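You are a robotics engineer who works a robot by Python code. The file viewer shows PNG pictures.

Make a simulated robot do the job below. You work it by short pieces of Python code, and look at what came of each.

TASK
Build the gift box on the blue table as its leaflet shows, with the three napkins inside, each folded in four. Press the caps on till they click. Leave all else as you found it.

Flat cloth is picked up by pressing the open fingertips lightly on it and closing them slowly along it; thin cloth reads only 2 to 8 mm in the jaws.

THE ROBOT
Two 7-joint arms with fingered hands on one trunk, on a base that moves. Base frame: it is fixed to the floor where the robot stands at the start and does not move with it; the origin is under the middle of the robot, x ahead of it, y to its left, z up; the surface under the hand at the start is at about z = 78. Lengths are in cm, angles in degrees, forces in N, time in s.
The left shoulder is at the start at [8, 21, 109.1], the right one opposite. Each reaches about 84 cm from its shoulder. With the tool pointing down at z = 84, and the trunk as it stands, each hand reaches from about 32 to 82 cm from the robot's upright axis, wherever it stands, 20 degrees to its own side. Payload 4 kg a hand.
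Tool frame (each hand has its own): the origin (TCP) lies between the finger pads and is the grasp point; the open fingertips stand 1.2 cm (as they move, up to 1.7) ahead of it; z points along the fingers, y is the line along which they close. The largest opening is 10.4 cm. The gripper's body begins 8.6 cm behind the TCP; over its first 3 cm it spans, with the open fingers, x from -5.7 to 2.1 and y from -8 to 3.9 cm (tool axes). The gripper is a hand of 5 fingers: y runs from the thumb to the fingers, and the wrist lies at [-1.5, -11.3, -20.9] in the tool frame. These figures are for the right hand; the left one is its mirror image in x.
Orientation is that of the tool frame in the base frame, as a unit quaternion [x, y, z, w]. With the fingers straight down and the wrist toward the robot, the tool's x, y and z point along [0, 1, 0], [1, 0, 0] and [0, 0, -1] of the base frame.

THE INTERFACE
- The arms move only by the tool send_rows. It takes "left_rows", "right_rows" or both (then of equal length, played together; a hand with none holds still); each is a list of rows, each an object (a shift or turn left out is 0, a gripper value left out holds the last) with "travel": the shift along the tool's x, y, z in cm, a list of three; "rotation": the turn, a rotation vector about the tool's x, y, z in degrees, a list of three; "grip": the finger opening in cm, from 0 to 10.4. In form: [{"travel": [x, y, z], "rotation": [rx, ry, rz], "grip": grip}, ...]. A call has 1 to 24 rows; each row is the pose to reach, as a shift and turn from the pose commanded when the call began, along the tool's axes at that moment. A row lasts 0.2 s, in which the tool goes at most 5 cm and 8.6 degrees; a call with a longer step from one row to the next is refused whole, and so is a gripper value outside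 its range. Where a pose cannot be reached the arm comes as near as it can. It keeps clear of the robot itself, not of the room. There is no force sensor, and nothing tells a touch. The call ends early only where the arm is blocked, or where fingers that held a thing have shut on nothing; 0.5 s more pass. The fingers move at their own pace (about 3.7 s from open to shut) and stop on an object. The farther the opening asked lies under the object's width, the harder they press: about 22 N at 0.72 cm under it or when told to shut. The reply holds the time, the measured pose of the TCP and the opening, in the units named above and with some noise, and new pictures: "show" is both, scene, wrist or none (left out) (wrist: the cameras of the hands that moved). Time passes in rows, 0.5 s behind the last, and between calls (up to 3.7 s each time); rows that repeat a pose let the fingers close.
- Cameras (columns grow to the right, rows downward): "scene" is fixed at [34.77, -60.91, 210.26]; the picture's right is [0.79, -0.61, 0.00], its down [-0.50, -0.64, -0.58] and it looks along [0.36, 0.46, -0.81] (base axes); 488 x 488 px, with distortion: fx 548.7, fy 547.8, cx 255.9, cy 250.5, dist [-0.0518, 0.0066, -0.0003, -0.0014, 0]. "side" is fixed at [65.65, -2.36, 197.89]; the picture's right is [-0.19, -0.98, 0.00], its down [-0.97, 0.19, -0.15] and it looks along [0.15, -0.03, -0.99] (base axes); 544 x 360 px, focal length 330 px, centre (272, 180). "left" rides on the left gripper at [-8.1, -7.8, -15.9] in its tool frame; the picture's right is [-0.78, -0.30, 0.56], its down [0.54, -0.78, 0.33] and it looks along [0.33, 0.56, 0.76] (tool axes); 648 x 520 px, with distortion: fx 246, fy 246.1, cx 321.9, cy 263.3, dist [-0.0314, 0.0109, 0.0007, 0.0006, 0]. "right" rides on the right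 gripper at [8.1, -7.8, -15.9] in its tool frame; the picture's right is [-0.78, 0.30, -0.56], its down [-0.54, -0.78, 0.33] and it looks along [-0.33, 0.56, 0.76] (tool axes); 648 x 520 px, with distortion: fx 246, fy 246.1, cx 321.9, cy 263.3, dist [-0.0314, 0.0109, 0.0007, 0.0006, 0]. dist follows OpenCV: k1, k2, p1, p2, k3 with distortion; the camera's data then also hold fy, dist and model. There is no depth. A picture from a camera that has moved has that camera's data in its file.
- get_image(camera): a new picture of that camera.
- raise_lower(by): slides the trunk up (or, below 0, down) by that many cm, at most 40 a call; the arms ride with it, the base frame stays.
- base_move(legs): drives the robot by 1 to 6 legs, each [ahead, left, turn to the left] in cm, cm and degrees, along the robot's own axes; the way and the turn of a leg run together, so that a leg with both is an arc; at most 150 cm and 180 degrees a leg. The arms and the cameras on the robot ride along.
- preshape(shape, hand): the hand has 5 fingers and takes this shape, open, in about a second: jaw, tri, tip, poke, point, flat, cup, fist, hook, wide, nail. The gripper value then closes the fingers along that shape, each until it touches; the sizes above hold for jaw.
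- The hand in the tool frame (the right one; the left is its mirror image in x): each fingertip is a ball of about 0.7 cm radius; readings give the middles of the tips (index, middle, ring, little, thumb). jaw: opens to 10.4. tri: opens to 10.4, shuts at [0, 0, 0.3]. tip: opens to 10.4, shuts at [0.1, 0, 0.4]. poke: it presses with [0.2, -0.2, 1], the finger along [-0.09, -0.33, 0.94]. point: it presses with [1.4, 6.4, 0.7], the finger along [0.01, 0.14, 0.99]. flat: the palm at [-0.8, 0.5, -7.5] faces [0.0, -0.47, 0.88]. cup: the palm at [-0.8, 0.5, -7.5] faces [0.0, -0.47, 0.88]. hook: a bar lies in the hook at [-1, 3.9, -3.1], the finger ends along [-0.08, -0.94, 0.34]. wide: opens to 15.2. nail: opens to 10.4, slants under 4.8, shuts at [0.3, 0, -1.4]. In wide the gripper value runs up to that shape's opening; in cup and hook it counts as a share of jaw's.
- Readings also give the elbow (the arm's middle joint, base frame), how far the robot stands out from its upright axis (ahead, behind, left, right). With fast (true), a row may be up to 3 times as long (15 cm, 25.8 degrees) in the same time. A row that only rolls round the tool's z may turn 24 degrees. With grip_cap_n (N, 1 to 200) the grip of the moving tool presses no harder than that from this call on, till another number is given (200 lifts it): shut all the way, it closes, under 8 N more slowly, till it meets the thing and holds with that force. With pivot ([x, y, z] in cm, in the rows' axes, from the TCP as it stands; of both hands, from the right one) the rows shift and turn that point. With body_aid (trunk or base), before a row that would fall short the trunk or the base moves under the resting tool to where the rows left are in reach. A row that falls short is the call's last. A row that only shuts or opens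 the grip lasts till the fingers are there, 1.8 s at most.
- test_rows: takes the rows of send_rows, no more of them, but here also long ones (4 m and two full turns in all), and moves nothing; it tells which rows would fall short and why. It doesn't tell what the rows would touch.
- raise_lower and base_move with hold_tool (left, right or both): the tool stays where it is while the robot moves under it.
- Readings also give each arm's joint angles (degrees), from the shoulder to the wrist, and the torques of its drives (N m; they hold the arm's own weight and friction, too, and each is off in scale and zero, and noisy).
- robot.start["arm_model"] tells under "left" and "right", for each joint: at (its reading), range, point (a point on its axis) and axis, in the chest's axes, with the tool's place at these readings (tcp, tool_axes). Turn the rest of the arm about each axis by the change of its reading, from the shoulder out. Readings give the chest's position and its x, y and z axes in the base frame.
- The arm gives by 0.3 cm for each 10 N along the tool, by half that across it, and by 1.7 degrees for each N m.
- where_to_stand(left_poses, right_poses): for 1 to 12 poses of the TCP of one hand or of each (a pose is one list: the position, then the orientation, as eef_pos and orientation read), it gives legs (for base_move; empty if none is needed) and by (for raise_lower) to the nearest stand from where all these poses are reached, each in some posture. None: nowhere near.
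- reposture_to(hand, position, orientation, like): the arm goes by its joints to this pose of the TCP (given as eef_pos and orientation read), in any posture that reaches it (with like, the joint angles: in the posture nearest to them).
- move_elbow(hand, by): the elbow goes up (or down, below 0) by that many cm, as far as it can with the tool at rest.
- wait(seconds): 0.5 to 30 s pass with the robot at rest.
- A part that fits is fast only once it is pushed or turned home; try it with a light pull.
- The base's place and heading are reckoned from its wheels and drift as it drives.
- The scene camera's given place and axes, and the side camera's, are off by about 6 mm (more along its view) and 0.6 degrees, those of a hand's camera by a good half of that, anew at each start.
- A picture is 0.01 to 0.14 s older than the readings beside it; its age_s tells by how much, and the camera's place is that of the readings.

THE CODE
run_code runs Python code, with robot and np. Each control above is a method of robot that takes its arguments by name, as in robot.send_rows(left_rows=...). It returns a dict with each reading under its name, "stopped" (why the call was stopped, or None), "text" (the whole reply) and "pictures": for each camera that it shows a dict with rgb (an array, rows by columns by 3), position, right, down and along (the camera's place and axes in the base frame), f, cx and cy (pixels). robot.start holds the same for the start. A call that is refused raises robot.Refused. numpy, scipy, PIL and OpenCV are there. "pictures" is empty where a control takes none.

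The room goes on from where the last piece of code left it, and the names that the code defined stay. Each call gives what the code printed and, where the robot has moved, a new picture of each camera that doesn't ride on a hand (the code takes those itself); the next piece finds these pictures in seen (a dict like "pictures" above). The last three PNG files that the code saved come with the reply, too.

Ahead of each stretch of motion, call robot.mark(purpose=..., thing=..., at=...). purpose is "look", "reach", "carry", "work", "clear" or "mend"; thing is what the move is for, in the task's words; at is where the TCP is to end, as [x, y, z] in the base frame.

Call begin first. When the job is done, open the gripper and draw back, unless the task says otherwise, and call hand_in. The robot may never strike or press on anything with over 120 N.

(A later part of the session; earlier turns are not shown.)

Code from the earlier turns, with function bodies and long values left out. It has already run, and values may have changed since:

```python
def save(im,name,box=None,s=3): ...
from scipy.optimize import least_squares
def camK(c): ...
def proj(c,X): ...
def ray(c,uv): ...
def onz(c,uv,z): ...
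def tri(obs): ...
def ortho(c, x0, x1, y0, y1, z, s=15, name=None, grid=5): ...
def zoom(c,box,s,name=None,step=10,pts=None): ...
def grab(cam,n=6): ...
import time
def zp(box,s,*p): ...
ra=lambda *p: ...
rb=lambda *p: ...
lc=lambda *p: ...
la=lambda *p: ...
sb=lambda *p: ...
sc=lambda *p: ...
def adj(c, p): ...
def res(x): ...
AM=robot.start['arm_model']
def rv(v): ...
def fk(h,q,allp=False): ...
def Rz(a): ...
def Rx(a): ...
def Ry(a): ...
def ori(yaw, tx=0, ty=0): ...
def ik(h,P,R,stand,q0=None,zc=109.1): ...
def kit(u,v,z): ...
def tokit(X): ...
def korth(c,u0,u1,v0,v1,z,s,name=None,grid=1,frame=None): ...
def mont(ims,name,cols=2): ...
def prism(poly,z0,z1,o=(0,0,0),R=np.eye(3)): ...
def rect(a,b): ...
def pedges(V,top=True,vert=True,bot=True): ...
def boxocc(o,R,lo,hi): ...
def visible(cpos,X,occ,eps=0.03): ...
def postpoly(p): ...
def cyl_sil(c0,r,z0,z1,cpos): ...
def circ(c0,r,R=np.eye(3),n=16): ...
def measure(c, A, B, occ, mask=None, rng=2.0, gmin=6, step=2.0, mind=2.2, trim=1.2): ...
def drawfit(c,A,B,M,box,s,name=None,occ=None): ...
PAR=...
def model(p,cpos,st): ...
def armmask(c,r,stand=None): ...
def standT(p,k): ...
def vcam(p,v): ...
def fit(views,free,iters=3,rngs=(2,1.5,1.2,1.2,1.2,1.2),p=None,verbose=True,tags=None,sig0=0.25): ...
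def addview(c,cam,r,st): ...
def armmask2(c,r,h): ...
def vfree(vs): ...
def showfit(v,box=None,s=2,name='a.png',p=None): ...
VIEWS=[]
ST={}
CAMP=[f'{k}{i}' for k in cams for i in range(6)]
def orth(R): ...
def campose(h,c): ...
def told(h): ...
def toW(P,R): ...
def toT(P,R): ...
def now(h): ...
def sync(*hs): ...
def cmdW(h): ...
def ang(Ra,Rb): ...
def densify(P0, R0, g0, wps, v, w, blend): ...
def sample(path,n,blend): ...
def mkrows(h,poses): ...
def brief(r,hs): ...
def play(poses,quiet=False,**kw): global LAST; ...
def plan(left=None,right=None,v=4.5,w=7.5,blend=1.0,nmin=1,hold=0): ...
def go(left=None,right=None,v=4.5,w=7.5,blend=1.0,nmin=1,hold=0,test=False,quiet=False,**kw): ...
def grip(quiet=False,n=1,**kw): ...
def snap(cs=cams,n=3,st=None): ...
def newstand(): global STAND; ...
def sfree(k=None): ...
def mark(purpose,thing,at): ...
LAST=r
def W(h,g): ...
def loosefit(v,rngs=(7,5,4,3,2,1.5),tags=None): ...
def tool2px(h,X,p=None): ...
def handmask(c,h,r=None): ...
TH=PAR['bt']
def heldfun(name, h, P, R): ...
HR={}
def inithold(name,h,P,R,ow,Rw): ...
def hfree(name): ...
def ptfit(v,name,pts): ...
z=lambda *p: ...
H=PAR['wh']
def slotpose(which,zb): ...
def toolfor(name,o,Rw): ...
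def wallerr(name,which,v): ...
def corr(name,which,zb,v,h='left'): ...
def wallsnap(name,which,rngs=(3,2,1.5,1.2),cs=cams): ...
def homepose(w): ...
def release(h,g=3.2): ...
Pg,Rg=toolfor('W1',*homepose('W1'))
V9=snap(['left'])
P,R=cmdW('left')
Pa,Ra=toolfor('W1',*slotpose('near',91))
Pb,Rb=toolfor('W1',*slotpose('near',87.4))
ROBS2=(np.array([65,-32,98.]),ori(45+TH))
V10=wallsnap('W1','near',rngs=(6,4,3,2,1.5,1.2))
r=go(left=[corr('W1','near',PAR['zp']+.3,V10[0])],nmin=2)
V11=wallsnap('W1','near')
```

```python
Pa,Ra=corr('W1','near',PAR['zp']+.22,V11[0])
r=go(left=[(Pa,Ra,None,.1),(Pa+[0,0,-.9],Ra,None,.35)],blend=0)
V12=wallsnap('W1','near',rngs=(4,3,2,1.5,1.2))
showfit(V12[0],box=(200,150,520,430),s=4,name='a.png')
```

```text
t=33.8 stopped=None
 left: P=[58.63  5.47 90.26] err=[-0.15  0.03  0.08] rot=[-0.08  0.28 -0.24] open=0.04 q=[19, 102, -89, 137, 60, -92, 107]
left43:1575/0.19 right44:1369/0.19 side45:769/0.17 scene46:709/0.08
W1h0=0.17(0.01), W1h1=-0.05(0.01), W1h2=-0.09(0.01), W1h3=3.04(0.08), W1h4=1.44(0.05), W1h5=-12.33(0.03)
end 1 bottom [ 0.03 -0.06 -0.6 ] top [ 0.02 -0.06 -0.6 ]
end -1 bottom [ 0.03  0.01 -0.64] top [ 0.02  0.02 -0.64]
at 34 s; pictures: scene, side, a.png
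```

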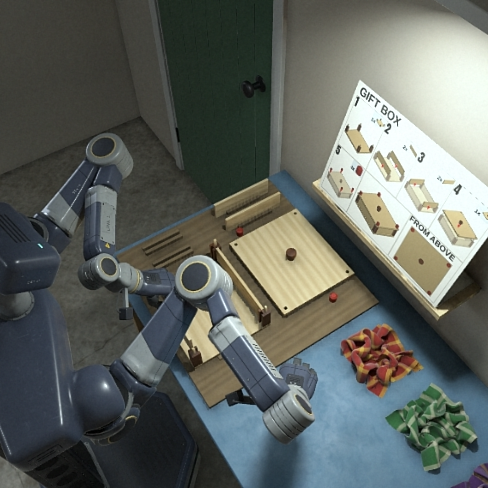

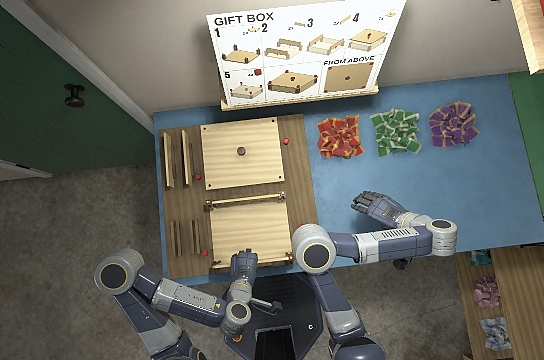

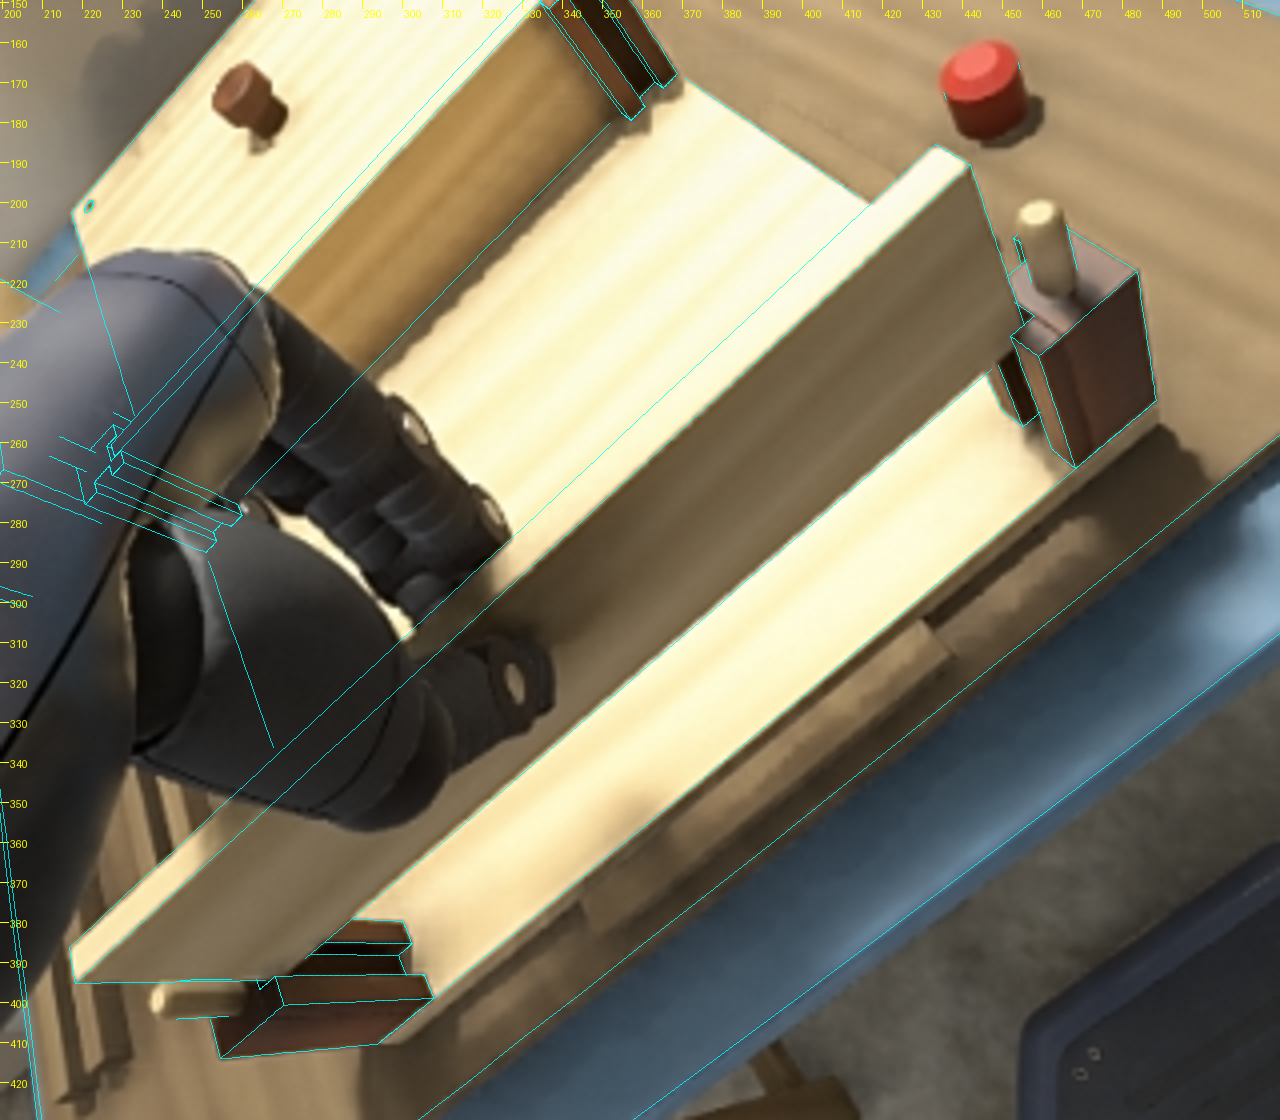

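```python
P,R=cmdW('left')
mark('work','second long wall of the gift box',P+[0,0,-5.45])
r=go(left=[(P+[0,0,-4.7],R,None,1.2),(P+[0,0,-5.47],R,None,.4)],blend=0.5)
V13=wallsnap('W1','near',rngs=(3,2,1.5,1.2))
showfit(V13[0],box=(170,130,520,430),s=4,name='a.png')
def shortgrasp(name,tilt,depth=2.2):
    o,Rw=homepose(name); HR['tmp']=HR['W2']
    for i,x in enumerate([0,-.08,0,2.6,0,-10.5]): PAR[f'tmph{i}']=x
    P,R=toolfor('tmp',o,Rw)
    R=Rw@Ry(-tilt)@Rw.T@R
    P=P.copy();P[2]=o[2]+PAR['wh']-depth
    inithold(name,'left',P,R,o,Rw); return P,R
st=LAST['robot x, y, heading']
for nm,wh in (('W4','right'),('W3','left')):
  for tilt in (22,26,30):
    P,R=shortgrasp(nm,tilt); print(nm,tilt,R[:,2])
    for Pq,Rq in [(P,R),(P+[0,0,11],R),toolfor(nm,*slotpose(wh,91)),toolfor(nm,*slotpose(wh,80.6))]:
        q,e,m,el=ik('left',*toT(Pq,Rq),st); print('   ',q.round(0),round(e,2),round(m),el.round(0))
```

```text
t=35.3 stopped=None
 left: P=[58.66  5.42 84.86] err=[-0.11 -0.03  0.14] rot=[-0.13 -0.08 -0.2 ] open=0.07 q=[16, 95, -105, 137, 44, -90, 113]
left47:1674/0.31 right48:1220/0.30 side49:758/0.17 scene50:681/0.09
W1h0=0.34(0.02), W1h1=-0.07(0.01), W1h2=-0.02(0.01), W1h3=3.00(0.14), W1h4=0.72(0.09), W1h5=-11.78(0.05)
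end 1 bottom [ 0.08 -0.26 -6.23] top [ 0.15 -0.23 -6.23]
end -1 bottom [ 0.09  0.03 -5.98] top [ 0.15  0.06 -5.98]
W4 22 [ 0.37 -0.07 -0.93]
    [  18.   79.  -43.   14.   83.  -84. -119.] 0.01 12 [ 65.  34. 102.]
    [  18.   90.  -45.   15.   86.  -92. -111.] 0.01 13 [ 66.  34. 108.]
    [ 14.  81. -69. 100.  78. -71. -26.] 0.0 43 [ 66.  32. 104.]
    [ 17.  66. -79. 100.  65. -63. -30.] 0.0 47 [63. 33. 97.]
W4 26 [ 0.43 -0.08 -0.9 ]
    [  23.   75.  -48.   25.   87.  -81. -116.] 0.0 23 [ 64.  36. 100.]
    [  23.   86.  -49.   26.   91.  -88. -109.] 0.0 24 [ 65.  36. 106.]
    [ 15.  81. -70. 102.  74. -70. -25.] 0.0 43 [ 65.  33. 104.]
    [ 18.  65. -81. 103.  59. -62. -29.] 0.0 44 [63. 34. 96.]
W4 30 [ 0.49 -0.09 -0.87]
    [  26.   72.  -50.   33.   87.  -78. -116.] 0.0 31 [62. 37. 99.]
    [  27.   83.  -50.   34.   92.  -85. -108.] 0.0 30 [ 64.  38. 105.]
    [ 15.  81. -71. 105.  69. -70. -23.] 0.0 42 [ 65.  33. 104.]
    [ 18.  65. -82. 105.  54. -62. -27.] 0.0 42 [63. 34. 96.]
W3 22 [ 0.37 -0.08 -0.93]
    [  19.   83.  -32.    2.   73.  -87. -129.] 0.7 0 [ 65.  34. 104.]
    [  20.   94.  -32.    2.   73.  -95. -123.] 0.66 0 [ 66.  34. 110.]
    [ 61.  77. -67. 110. 103. -80. -60.] 0.0 35 [ 51.  51. 102.]
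    [ 67.  63. -82. 111.  90. -72. -70.] 0.0 36 [48. 50. 96.]
W3 26 [ 0.43 -0.08 -0.9 ]
    [  22.   80.  -38.    9.   80.  -85. -129.] 0.01 7 [ 64.  36. 103.]
    [  23.   91.  -41.   10.   84.  -93. -121.] 0.01 8 [ 65.  36. 108.]
    [ 63.  75. -66. 114. 101. -78. -61.] 0.0 33 [ 50.  51. 101.]
    [ 69.  62. -83. 114.  87. -70. -71.] 0.0 33 [46. 50. 95.]
W3 30 [ 0.49 -0.09 -0.87]
    [  27.   76.  -45.   21.   86.  -83. -126.] 0.0 19 [ 63.  38. 101.]
    [  28.   86.  -47.   22.   90.  -90. -118.] 0.0 20 [ 64.  39. 106.]
    [ 65.  73. -66. 117.  98. -76. -62.] 0.0 30 [ 49.  51. 100.]
    [ 72.  59. -84. 116.  83. -68. -73.] 0.0 31 [45. 50. 94.]
at 35 s; pictures: scene, side, a.png
```

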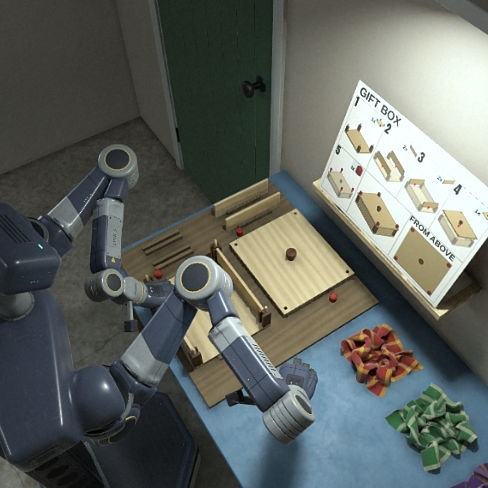

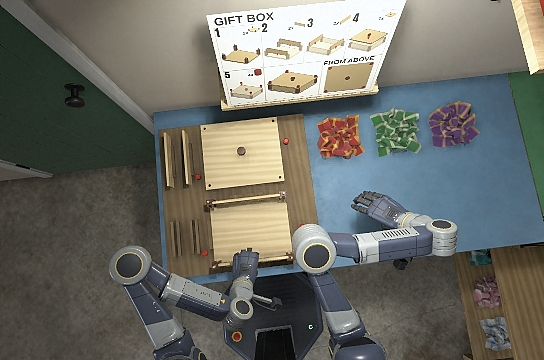

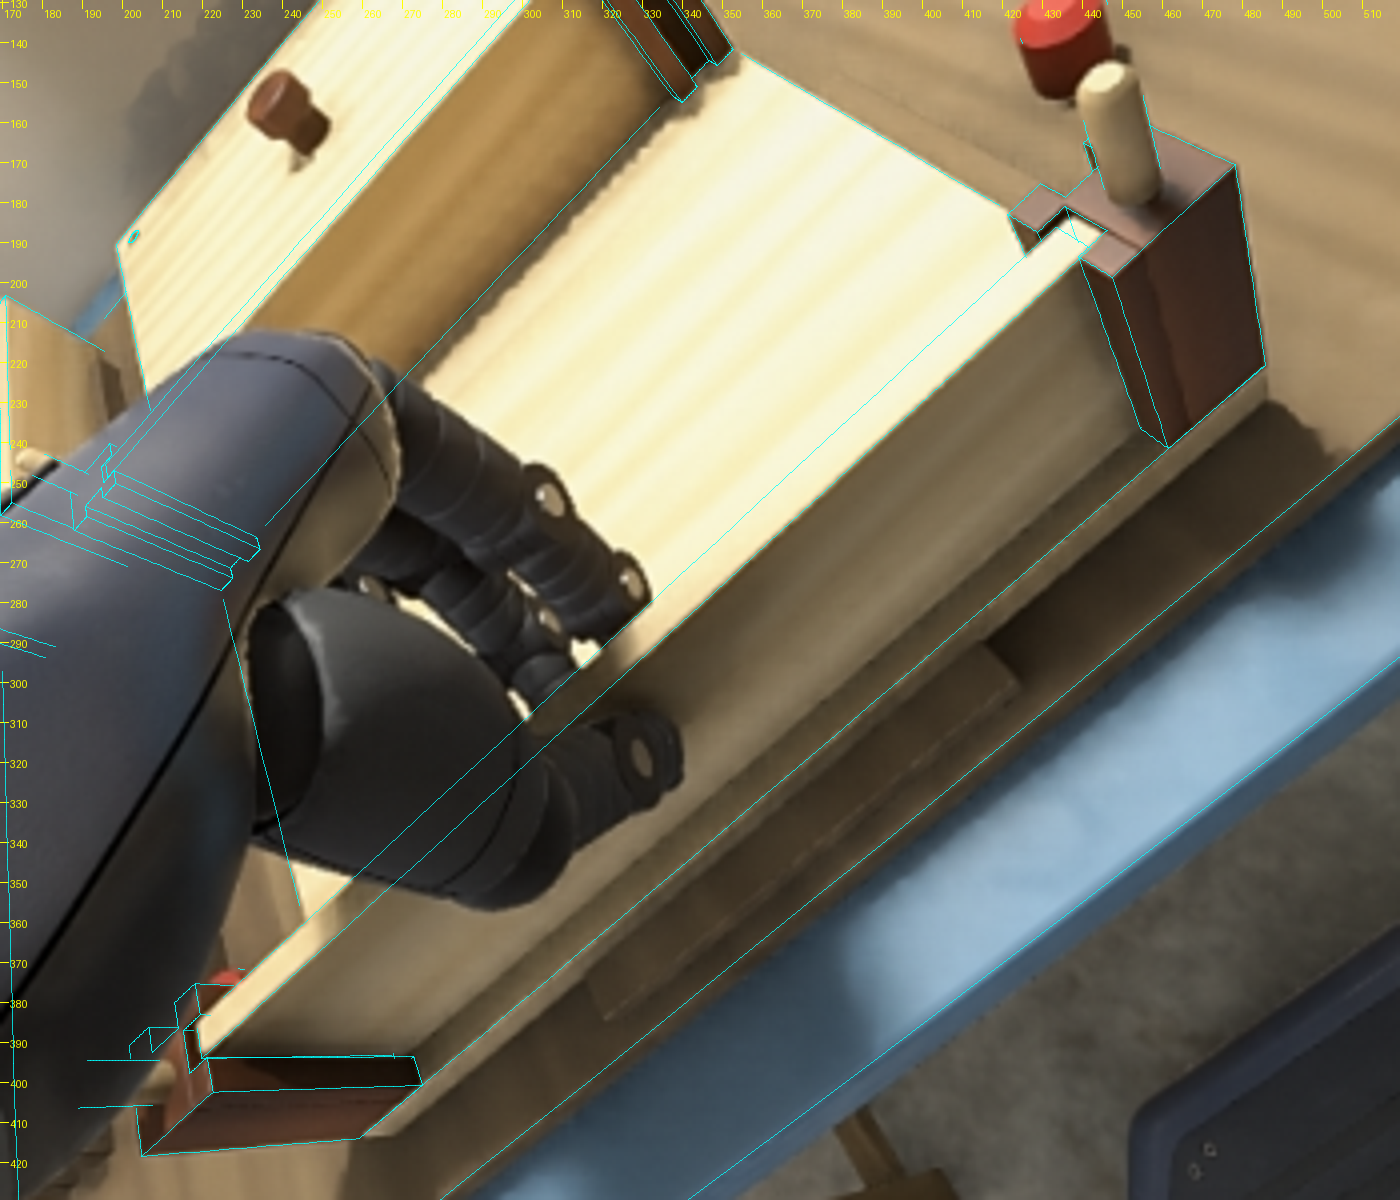

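```python
P,R=cmdW('left')
mark('clear','second long wall of the gift box',P+[0,0,7])
release('left'); ST['W1']='near'
Pg,Rg=shortgrasp('W4',28)
mark('reach','short wall of the gift box',Pg)
wps=[(P+[0,0,3],R,None,3),(P+[1,1,9],R),(Pg+[-3,0,11],Rg),(Pg+[0,0,4],Rg),(Pg,Rg,None,2)]
go(left=wps,test=True)
r=go(left=wps)
V14=snap(['left']); fit(V14,vfree(V14),3,rngs=(3,2,1.5),verbose=2)
showfit(V14[0],name='a.png')
```

```text
19 rows; every row is in reach
left fingertips at the last pose, as now bent (base frame): [[97.3, 19.5, 82.6], [98.7, 19.1, 83.4], [100.0, 18.7, 84.5], [100.6, 18.2, 86.3], [99.0, 23.9, 83.2]]
t=41.8 stopped=None
 left: P=[97.82 21.82 83.17] err=[ 0.03 -0.16  0.12] rot=[-0.17 -0.02 -0.23] open=3.15 q=[29, 79, -73, 32, 110, -73, -115]
left51:980/0.41
v51_0=-0.04(0.01), v51_1=0.03(0.00), v51_2=0.08(0.01), v51_3=-0.09(0.02), v51_4=-0.19(0.02), v51_5=0.02(0.01)
at 42 s; pictures: scene, side, a.png
```

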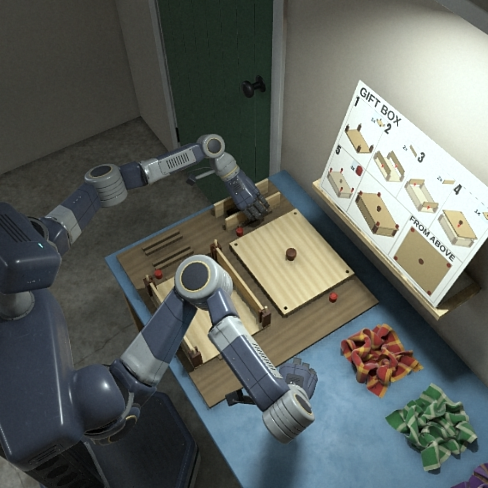

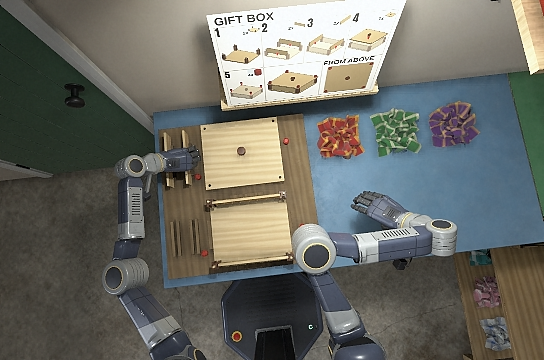

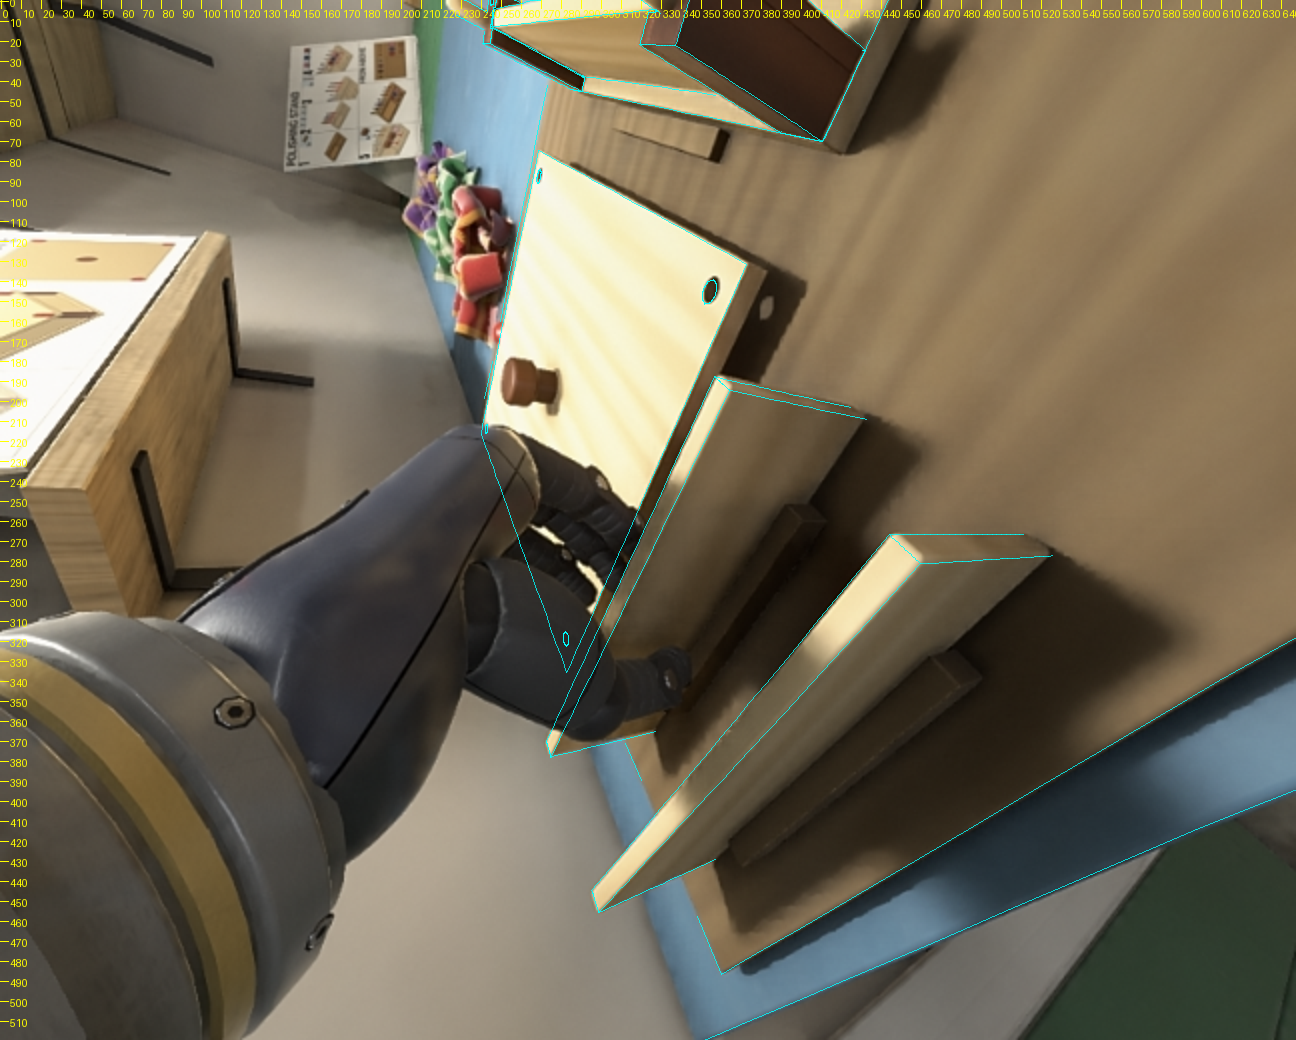

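```python
r=grip(left=0); print(r['left_fingertips'])
mark('carry','short wall of the gift box',kit(0,-12.3,91))
P,R=cmdW('left')
Pa,Ra=toolfor('W4',*slotpose('right',91)); Pb,Rb=toolfor('W4',*slotpose('right',89.9))
r=go(left=[(P+[0,0,2],R,None,1.2),(P+[0,0,8],R),(P+[-3,0,12],R),(Pa,Ra),(Pb,Rb,None,1.5)],blend=.7)
print(r['left_fingertips'],r['right_elbow'])
ST['W4']=heldfun('W4','left',*now('left')); V15=snap()
showfit(V15[0],box=(170,100,520,430),s=4,name='a.png');showfit(V15[1],box=(0,0,330,250),s=4.2,name='b.png')
```

```text
t=43.9 stopped=None
 left: P=[97.82 21.81 83.13] err=[ 0.03 -0.17  0.08] rot=[-0.2   0.07 -0.29] open=0.18 q=[28, 79, -73, 32, 110, -73, -115]
[[-0.34, 0.69, 0.42], [1.04, 0.46, 0.29], [2.82, 0.19, 0.02], [4.28, 0.36, -1.21], [-0.1, -1.1, 0.21]]
t=47.8 stopped=None
 left: P=[67.64 -7.5  93.74] err=[-0.21  0.03  0.13] rot=[-0.17 -0.01 -0.3 ] open=0.11 q=[18, 97, -86, 105, 81, -52, -18]
[[-0.51, 0.56, 0.41], [1.04, 0.58, 0.37], [2.66, 0.2, -0.01], [4.3, 0.18, -1.21], [0.13, -1.16, 0.23]] [61.0, -10.7, 120.1]
at 48 s; pictures: scene, side, a.png, b.png
```

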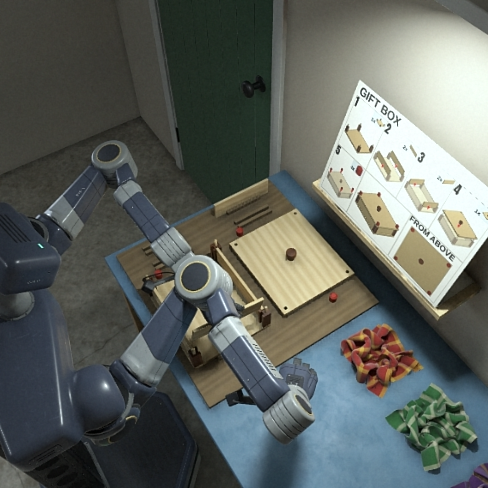

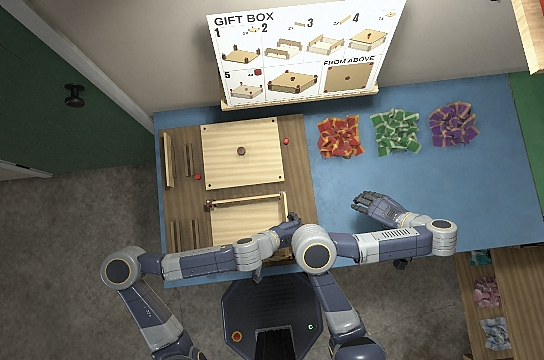

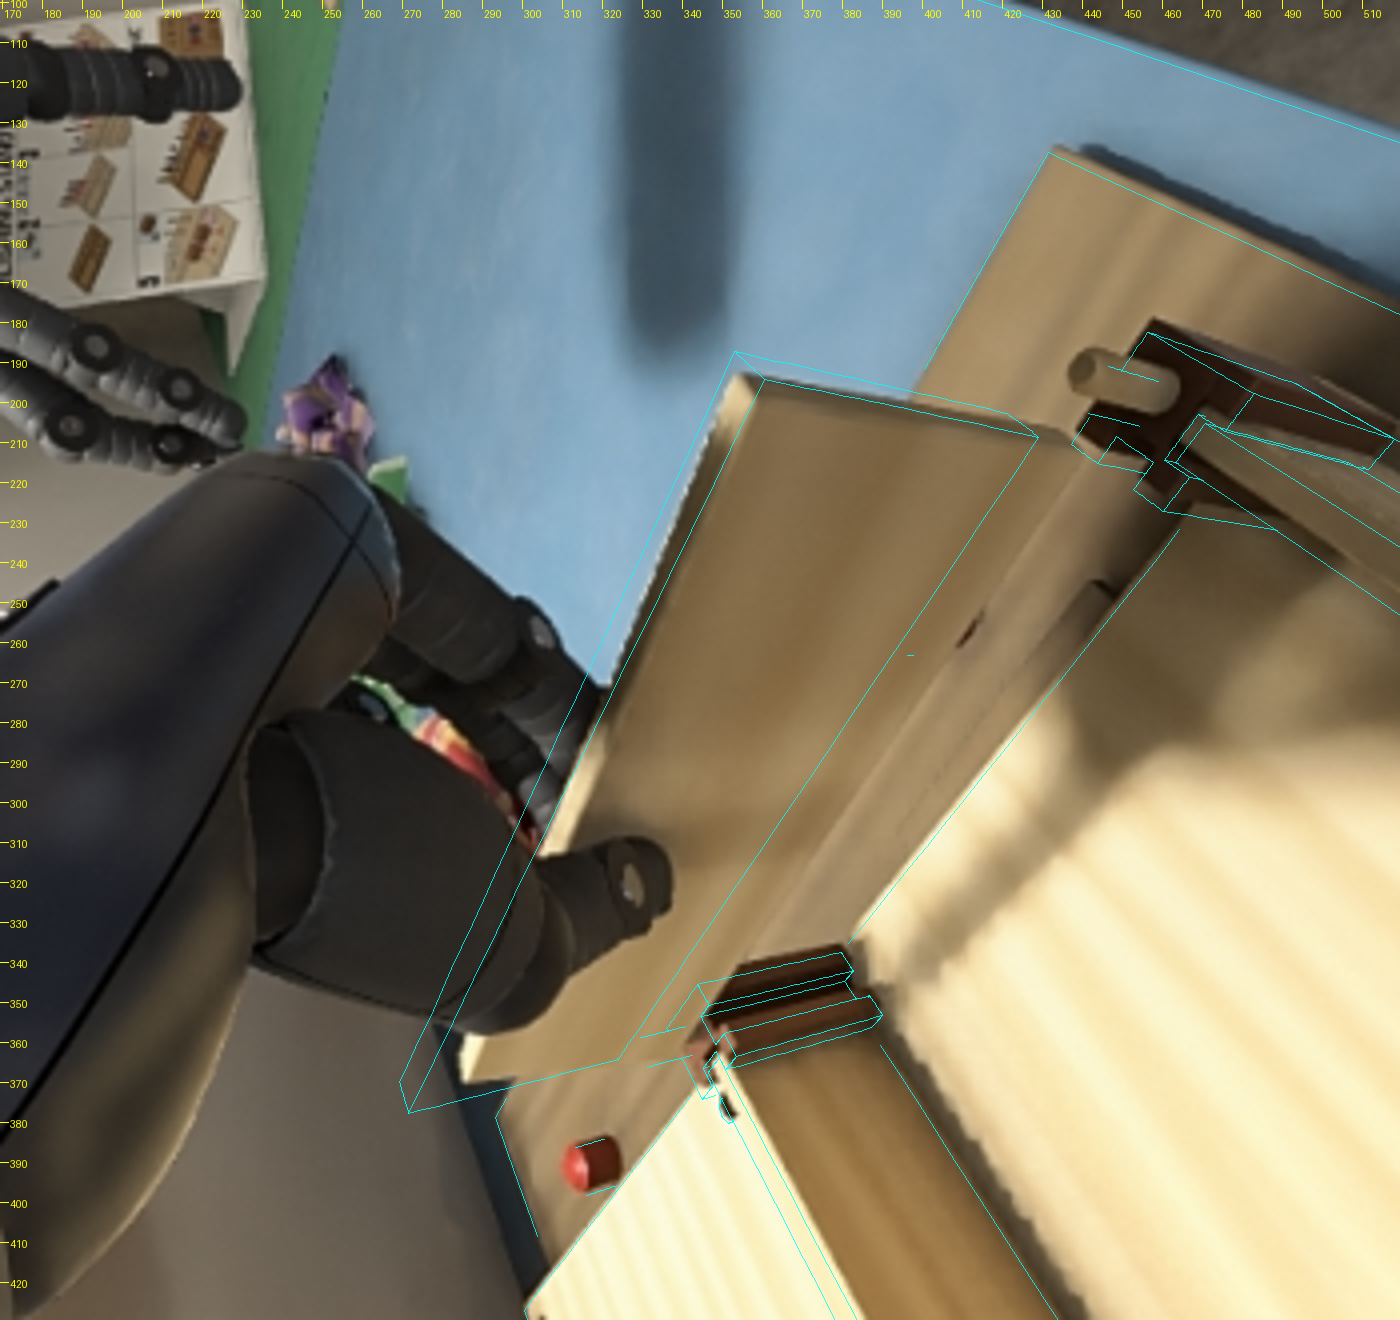

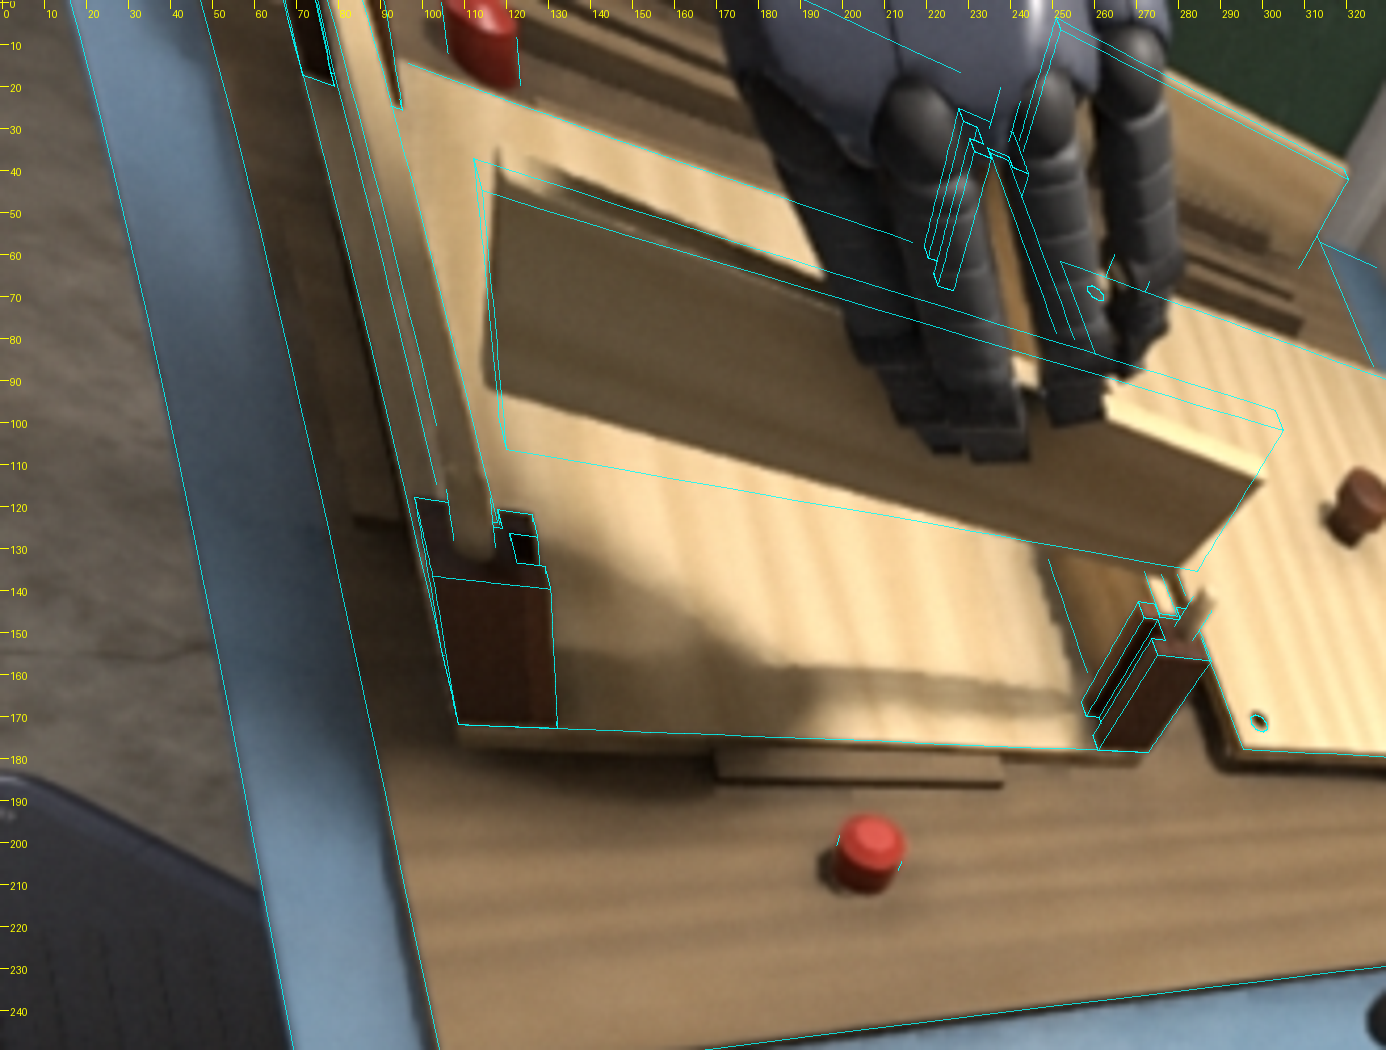

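```python
def ptfit2(name,obs):
    ks=hfree(name)
    def rs(x):
        p=dict(PAR);p.update(zip(ks,x)); out=[]
        for v,pts in obs:
            c=vcam(PAR,v); o,R=v['st'][name](p); out+=[proj(c,o+R@np.array(X))-uv for X,uv in pts]
        return np.concatenate(out)
    s=least_squares(rs,[PAR[k] for k in ks]); PAR.update(zip(ks,s.x)); print(s.x,s.fun)
loosefit(V15[0],tags=['post','base','lid','board','set','pin','table'])
z=lambda *p:zp((170,100),4,*p); z2=lambda *p:zp((0,0),4.2,*p); L=9.5
ptfit2('W4',[(V15[0],[((-L,-.4,H),z(733,371)),((-L,.4,H),z(757,397)),((-L,.4,0),z(1090,452)),((L,.4,H),z(463,1084))]),
 (V15[1],[((-L,-.4,H),z2(497,178)),((-L,-.4,0),z2(485,386)),((L,-.4,H),z2(1266,482))])])
fit(V15,hfree('W4'),3,rngs=(2,1.5,1.2)); wallerr('W4','right',V15[0])
def clean(v): return all(isinstance(s,str) for s in v['st'].values())
GOOD=[v for v in VIEWS if v['cam'] in AM and v['id'] not in (12,13)]+[v for v in VIEWS if v['cam'] not in AM][:6]
for v in VIEWS: v['skip']=[k for k,s in v['st'].items() if not isinstance(s,str)]+['set']
GEO2=['bx','by','bt','a','b','zf','zp','pa','pb','zb','zt','lx','ly','lt','la','lb','zl','wh','wL','wS','kx','ky','kt','ka','kb','tx','ty','tt']+[w+k for w in('W1','W2','W3','W4') for k in 'xytr']+[c+k for c in ('cNL','cFL','cNR','cFR') for k in 'xy']
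t0=time.time();fit(GOOD,GEO2+CAMP+vfree(GOOD)+sfree(),2,rngs=(1.5,1.2));print(time.time()-t0)
for v in GOOD:
    if v['cam'] in AM: print(v['cam'],v['id'],np.array([PAR[k] for k in vfree([v])]))
for v in VIEWS: v['skip']=['set']
```

```text
left52:1157/0.30
v52_0=0.23(0.01), v52_1=0.11(0.03), v52_2=0.06(0.02), v52_3=0.03(0.06), v52_4=0.02(0.03), v52_5=0.12(0.03)
[ 0.13 -0.43  0.04  5.8  -6.78  6.03] [ 0.12 -0.97 -0.51  0.03  0.95  0.43  0.15 -0.09  1.16 -1.12  0.01  1.32  0.09 -0.11]
left52:1295/0.30 right53:1236/0.44 side54:645/0.17 scene55:730/0.10
W4h0=0.17(0.01), W4h1=-0.40(0.01), W4h2=0.03(0.01), W4h3=6.87(0.14), W4h4=-6.59(0.05), W4h5=7.01(0.09)
end 1 bottom [-0.39  0.66  2.09] top [ 0.09 -0.42  1.97]
end -1 bottom [-0.29  1.51  3.78] top [0.18 0.43 3.66]
left0:1951/0.08 right1:1941/0.12 left4:1986/0.11 right5:1178/0.12 left8:1997/0.20 right9:1453/0.18 left14:1562/0.16 right15:1407/0.17 left18:1282/0.16 right19:1262/0.20 left22:1253/0.16 right23:1225/0.20 left26:1319/0.18 right27:1227/0.20 left30:927/0.26 right31:1171/0.21 left34:1289/0.16 left35:1186/0.12 right36:1192/0.23 left39:1189/0.13 right40:1147/0.21 left43:1221/0.12 right44:1125/0.19 left47:1421/0.29 right48:1047/0.30 left51:892/0.33 left52:696/0.39 right53:993/0.34 side2:1079/0.16 scene3:852/0.09 side6:927/0.16 scene7:659/0.12 side10:869/0.16 scene11:782/0.10
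bx=68.83(0.04), by=4.80(0.05), bt=-4.69(0.06), a=11.48(0.00), b=13.47(0.00), zf=80.41(0.09), zp=86.37(0.09), pa=10.49(0.00), pb=12.49(0.01), zb=79.14(0.09), zt=77.88(0.09), lx=96.24(0.04), ly=2.57(0.06), lt=-4.67(0.06), la=11.95(0.01), lb=13.93(0.01), zl=81.60(0.09), wh=5.91(0.01), wL=23.04(0.01), wS=18.98(0.01), kx=82.53(0.04), ky=6.69(0.05), kt=-4.68(0.06), ka=26.95(0.02), kb=26.96(0.01), tx=55.09(0.05), ty=37.97(0.05), tt=-4.71(0.06), W1x=70.96(0.04), W1y=30.72(0.05), W1t=-4.71(0.06), W1r=0.20(0.08), W2x=70.44(0.04), W2y=24.21(0.05), W2t=-4.62(0.06), W2r=-0.17(0.12), W3x=98.34(0.04), W3y=28.48(0.06), W3t=-4.74(0.06), W3r=0.29(0.07), W4x=97.81(0.04), W4y=22.02(0.06), W4t=-4.76(0.06), W4r=0.41(0.10), cNLx=64.03(0.04), cNLy=21.72(0.06), cFLx=90.95(0.05), cFLy=19.67(0.06), cNRx=66.24(0.05), cNRy=-13.14(0.05), cFRx=97.55(0.05), cFRy=-13.92(0.06), left0=0.13(0.06), left1=0.18(0.03), left2=-0.08(0.07), left3=-0.32(0.03), left4=-0.21(0.02), left5=0.21(0.03), right0=-0.13(0.05), right1=0.69(0.04), right2=-0.12(0.08), right3=-0.27(0.03), right4=0.38(0.02), right5=0.08(0.03), side0=-0.22(0.19), side1=0.07(0.18), side2=1.03(0.10), side3=0.41(0.08), side4=0.17(0.09), side5=0.22(0.06), scene0=-0.10(0.12), scene1=0.03(0.13), scene2=0.43(0.10), scene3=-0.48(0.04), scene4=-0.07(0.05), scene5=0.00(0.05), s1x=-0.35(0.04), s1y=0.11(0.04), s1t=0.10(0.04)
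10.065144062042236
left 0 [-0.03  0.01 -0.04 -0.    0.09 -0.05]
right 1 [ 0.03 -0.02  0.03  0.06 -0.15  0.04]
left 4 [-0.04 -0.06 -0.    0.01  0.09 -0.02]
right 5 [ 0.04 -0.06 -0.03  0.03 -0.17  0.07]
left 8 [-0.01 -0.02  0.06  0.    0.17 -0.1 ]
right 9 [-0.03 -0.01 -0.02 -0.03 -0.01 -0.01]
left 14 [-0.04  0.    0.02 -0.04  0.15 -0.07]
right 15 [-0.04 -0.   -0.03 -0.02 -0.01 -0.01]
left 18 [-0.02 -0.03 -0.02  0.08  0.01  0.03]
right 19 [-0.02 -0.01 -0.   -0.04 -0.01 -0.01]
left 22 [ 0.   -0.01 -0.01  0.04  0.03  0.01]
right 23 [-0.02 -0.   -0.01 -0.03  0.01 -0.01]
left 26 [-0.02 -0.01 -0.01  0.06 -0.    0.01]
right 27 [-0.03 -0.01 -0.   -0.04 -0.01 -0.02]
left 30 [ 0.02 -0.01  0.    0.08  0.02 -0.01]
right 31 [-0.   -0.01  0.01 -0.04  0.   -0.  ]
left 34 [-0.02 -0.02  0.04 -0.05  0.21 -0.08]
left 35 [ 0.04 -0.02 -0.02  0.08 -0.04  0.09]
right 36 [-0.01 -0.03  0.   -0.04  0.02 -0.  ]
left 39 [ 0.04 -0.02 -0.03  0.07 -0.06  0.1 ]
right 40 [-0.01 -0.02 -0.   -0.02  0.01 -0.02]
left 43 [ 0.04 -0.01 -0.03  0.07 -0.06  0.09]
right 44 [-0.02 -0.02 -0.01 -0.01  0.   -0.03]
left 47 [ 0.04  0.18 -0.01 -0.01 -0.05  0.01]
right 48 [ 0.01  0.08  0.01  0.    0.07 -0.06]
left 51 [-0.09  0.01  0.06 -0.02 -0.07 -0.05]
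left 52 [ 0.11  0.1  -0.01  0.04  0.05  0.06]
right 53 [ 0.06  0.03  0.04 -0.04  0.1   0.05]
at 48 s; pictures: none, as the robot has not moved
```

```python
BOXP=['bx','by','bt']
old=[v for v in GOOD if v['id']<47]
for v in old: v['skip']=[k for k,s in v['st'].items() if not isinstance(s,str)]+['set']
fit(old,GEO2+CAMP+vfree(old)+sfree(),2,rngs=(1.5,1.2))
BOX0=[PAR[k] for k in BOXP]
new=V15+V14+V13
for v in V13: v['skip']=['W1','set']
for k in vfree(new): PAR[k]=0
fit(new,BOXP+vfree(new)+hfree('W4'),5,rngs=(3,3,2,1.5,1.2),verbose=2)
wallerr('W4','right',V15[0])
showfit(V15[0],box=(170,100,520,430),s=4,name='a.png');showfit(V15[1],box=(0,0,330,250),s=4.2,name='b.png')
```

```text
left0:1957/0.08 right1:1945/0.11 left4:1983/0.11 right5:1177/0.10 left8:2001/0.20 right9:1456/0.17 left14:1562/0.16 right15:1406/0.18 left18:1281/0.15 right19:1262/0.20 left22:1254/0.15 right23:1231/0.20 left26:1321/0.17 right27:1225/0.20 left30:945/0.25 right31:1170/0.21 left34:1291/0.15 left35:1186/0.11 right36:1190/0.24 left39:1187/0.11 right40:1149/0.21 left43:1221/0.11 right44:1128/0.19 side2:1080/0.16 scene3:855/0.10 side6:929/0.16 scene7:656/0.12 side10:870/0.16 scene11:781/0.10
bx=68.84(0.04), by=4.79(0.05), bt=-4.68(0.06), a=11.47(0.00), b=13.47(0.01), zf=80.54(0.19), zp=86.50(0.19), pa=10.49(0.00), pb=12.49(0.01), zb=79.28(0.19), zt=78.01(0.19), lx=96.25(0.05), ly=2.55(0.06), lt=-4.67(0.06), la=11.95(0.01), lb=13.92(0.01), zl=81.74(0.19), wh=5.92(0.01), wL=23.02(0.01), wS=18.97(0.01), kx=82.54(0.05), ky=6.67(0.05), kt=-4.68(0.06), ka=26.95(0.02), kb=26.95(0.01), tx=55.11(0.05), ty=37.95(0.05), tt=-4.71(0.06), W1x=70.97(0.04), W1y=30.70(0.05), W1t=-4.72(0.06), W1r=0.21(0.08), W2x=70.45(0.04), W2y=24.19(0.05), W2t=-4.64(0.06), W2r=-0.16(0.12), W3x=98.35(0.05), W3y=28.47(0.06), W3t=-4.78(0.07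), W3r=0.43(0.08), W4x=97.81(0.04), W4y=22.01(0.06), W4t=-4.73(0.07), W4r=0.57(0.10), cNLx=64.04(0.04), cNLy=21.71(0.06), cFLx=90.96(0.05), cFLy=19.66(0.06), cNRx=66.25(0.05), cNRy=-13.15(0.05), cFRx=97.56(0.06), cFRy=-13.94(0.06), left0=0.04(0.11), left1=0.14(0.07), left2=-0.16(0.14), left3=-0.31(0.03), left4=-0.20(0.03), left5=0.21(0.04), right0=-0.07(0.11), right1=0.63(0.07), right2=-0.20(0.15), right3=-0.26(0.03), right4=0.40(0.03), right5=0.08(0.04), side0=-0.25(0.19), side1=0.03(0.18), side2=0.93(0.19), side3=0.40(0.08), side4=0.19(0.09), side5=0.22(0.06), scene0=-0.07(0.13), scene1=-0.11(0.16), scene2=0.34(0.17), scene3=-0.51(0.04), scene4=-0.08(0.05), scene5=0.01(0.05), s1x=-0.36(0.04), s1y=0.08(0.04), s1t=0.11(0.04)
left52:817/0.22 right53:1097/0.24 side54:608/0.17 scene55:634/0.11 left51:889/0.22 left47:1445/0.26 right48:1052/0.19 side49:711/0.16 scene50:602/0.09
bx=68.84(0.00), by=4.66(0.01), bt=-4.80(0.01), v52_0=0.15(0.01), v52_1=0.03(0.02), v52_2=0.02(0.02), v52_3=0.03(0.04), v52_4=0.08(0.02), v52_5=0.10(0.02), v53_0=0.01(0.02), v53_1=-0.04(0.02), v53_2=0.01(0.02), v53_3=-0.04(0.03), v53_4=0.04(0.02), v53_5=0.02(0.02), v51_0=0.07(0.01), v51_1=0.01(0.00), v51_2=0.12(0.01), v51_3=-0.02(0.02), v51_4=0.08(0.02), v51_5=-0.07(0.01), v47_0=0.04(0.01), v47_1=0.02(0.01), v47_2=-0.02(0.01), v47_3=0.12(0.02), v47_4=-0.10(0.01), v47_5=0.02(0.01), v48_0=-0.02(0.02), v48_1=0.00(0.02), v48_2=-0.01(0.02), v48_3=-0.00(0.02), v48_4=0.03(0.02), v48_5=-0.06(0.02), W4h0=0.09(0.01), W4h1=-0.29(0.01), W4h2=0.12(0.01), W4h3=6.68(0.15), W4h4=-6.77(0.06), W4h5=6.70(0.09)
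end 1 bottom [-0.41  0.75  1.99] top [ 0.1  -0.29  1.87]
end -1 bottom [-0.32  1.47  3.74] top [0.19 0.43 3.62]
at 48 s; pictures: a.png, b.png
```

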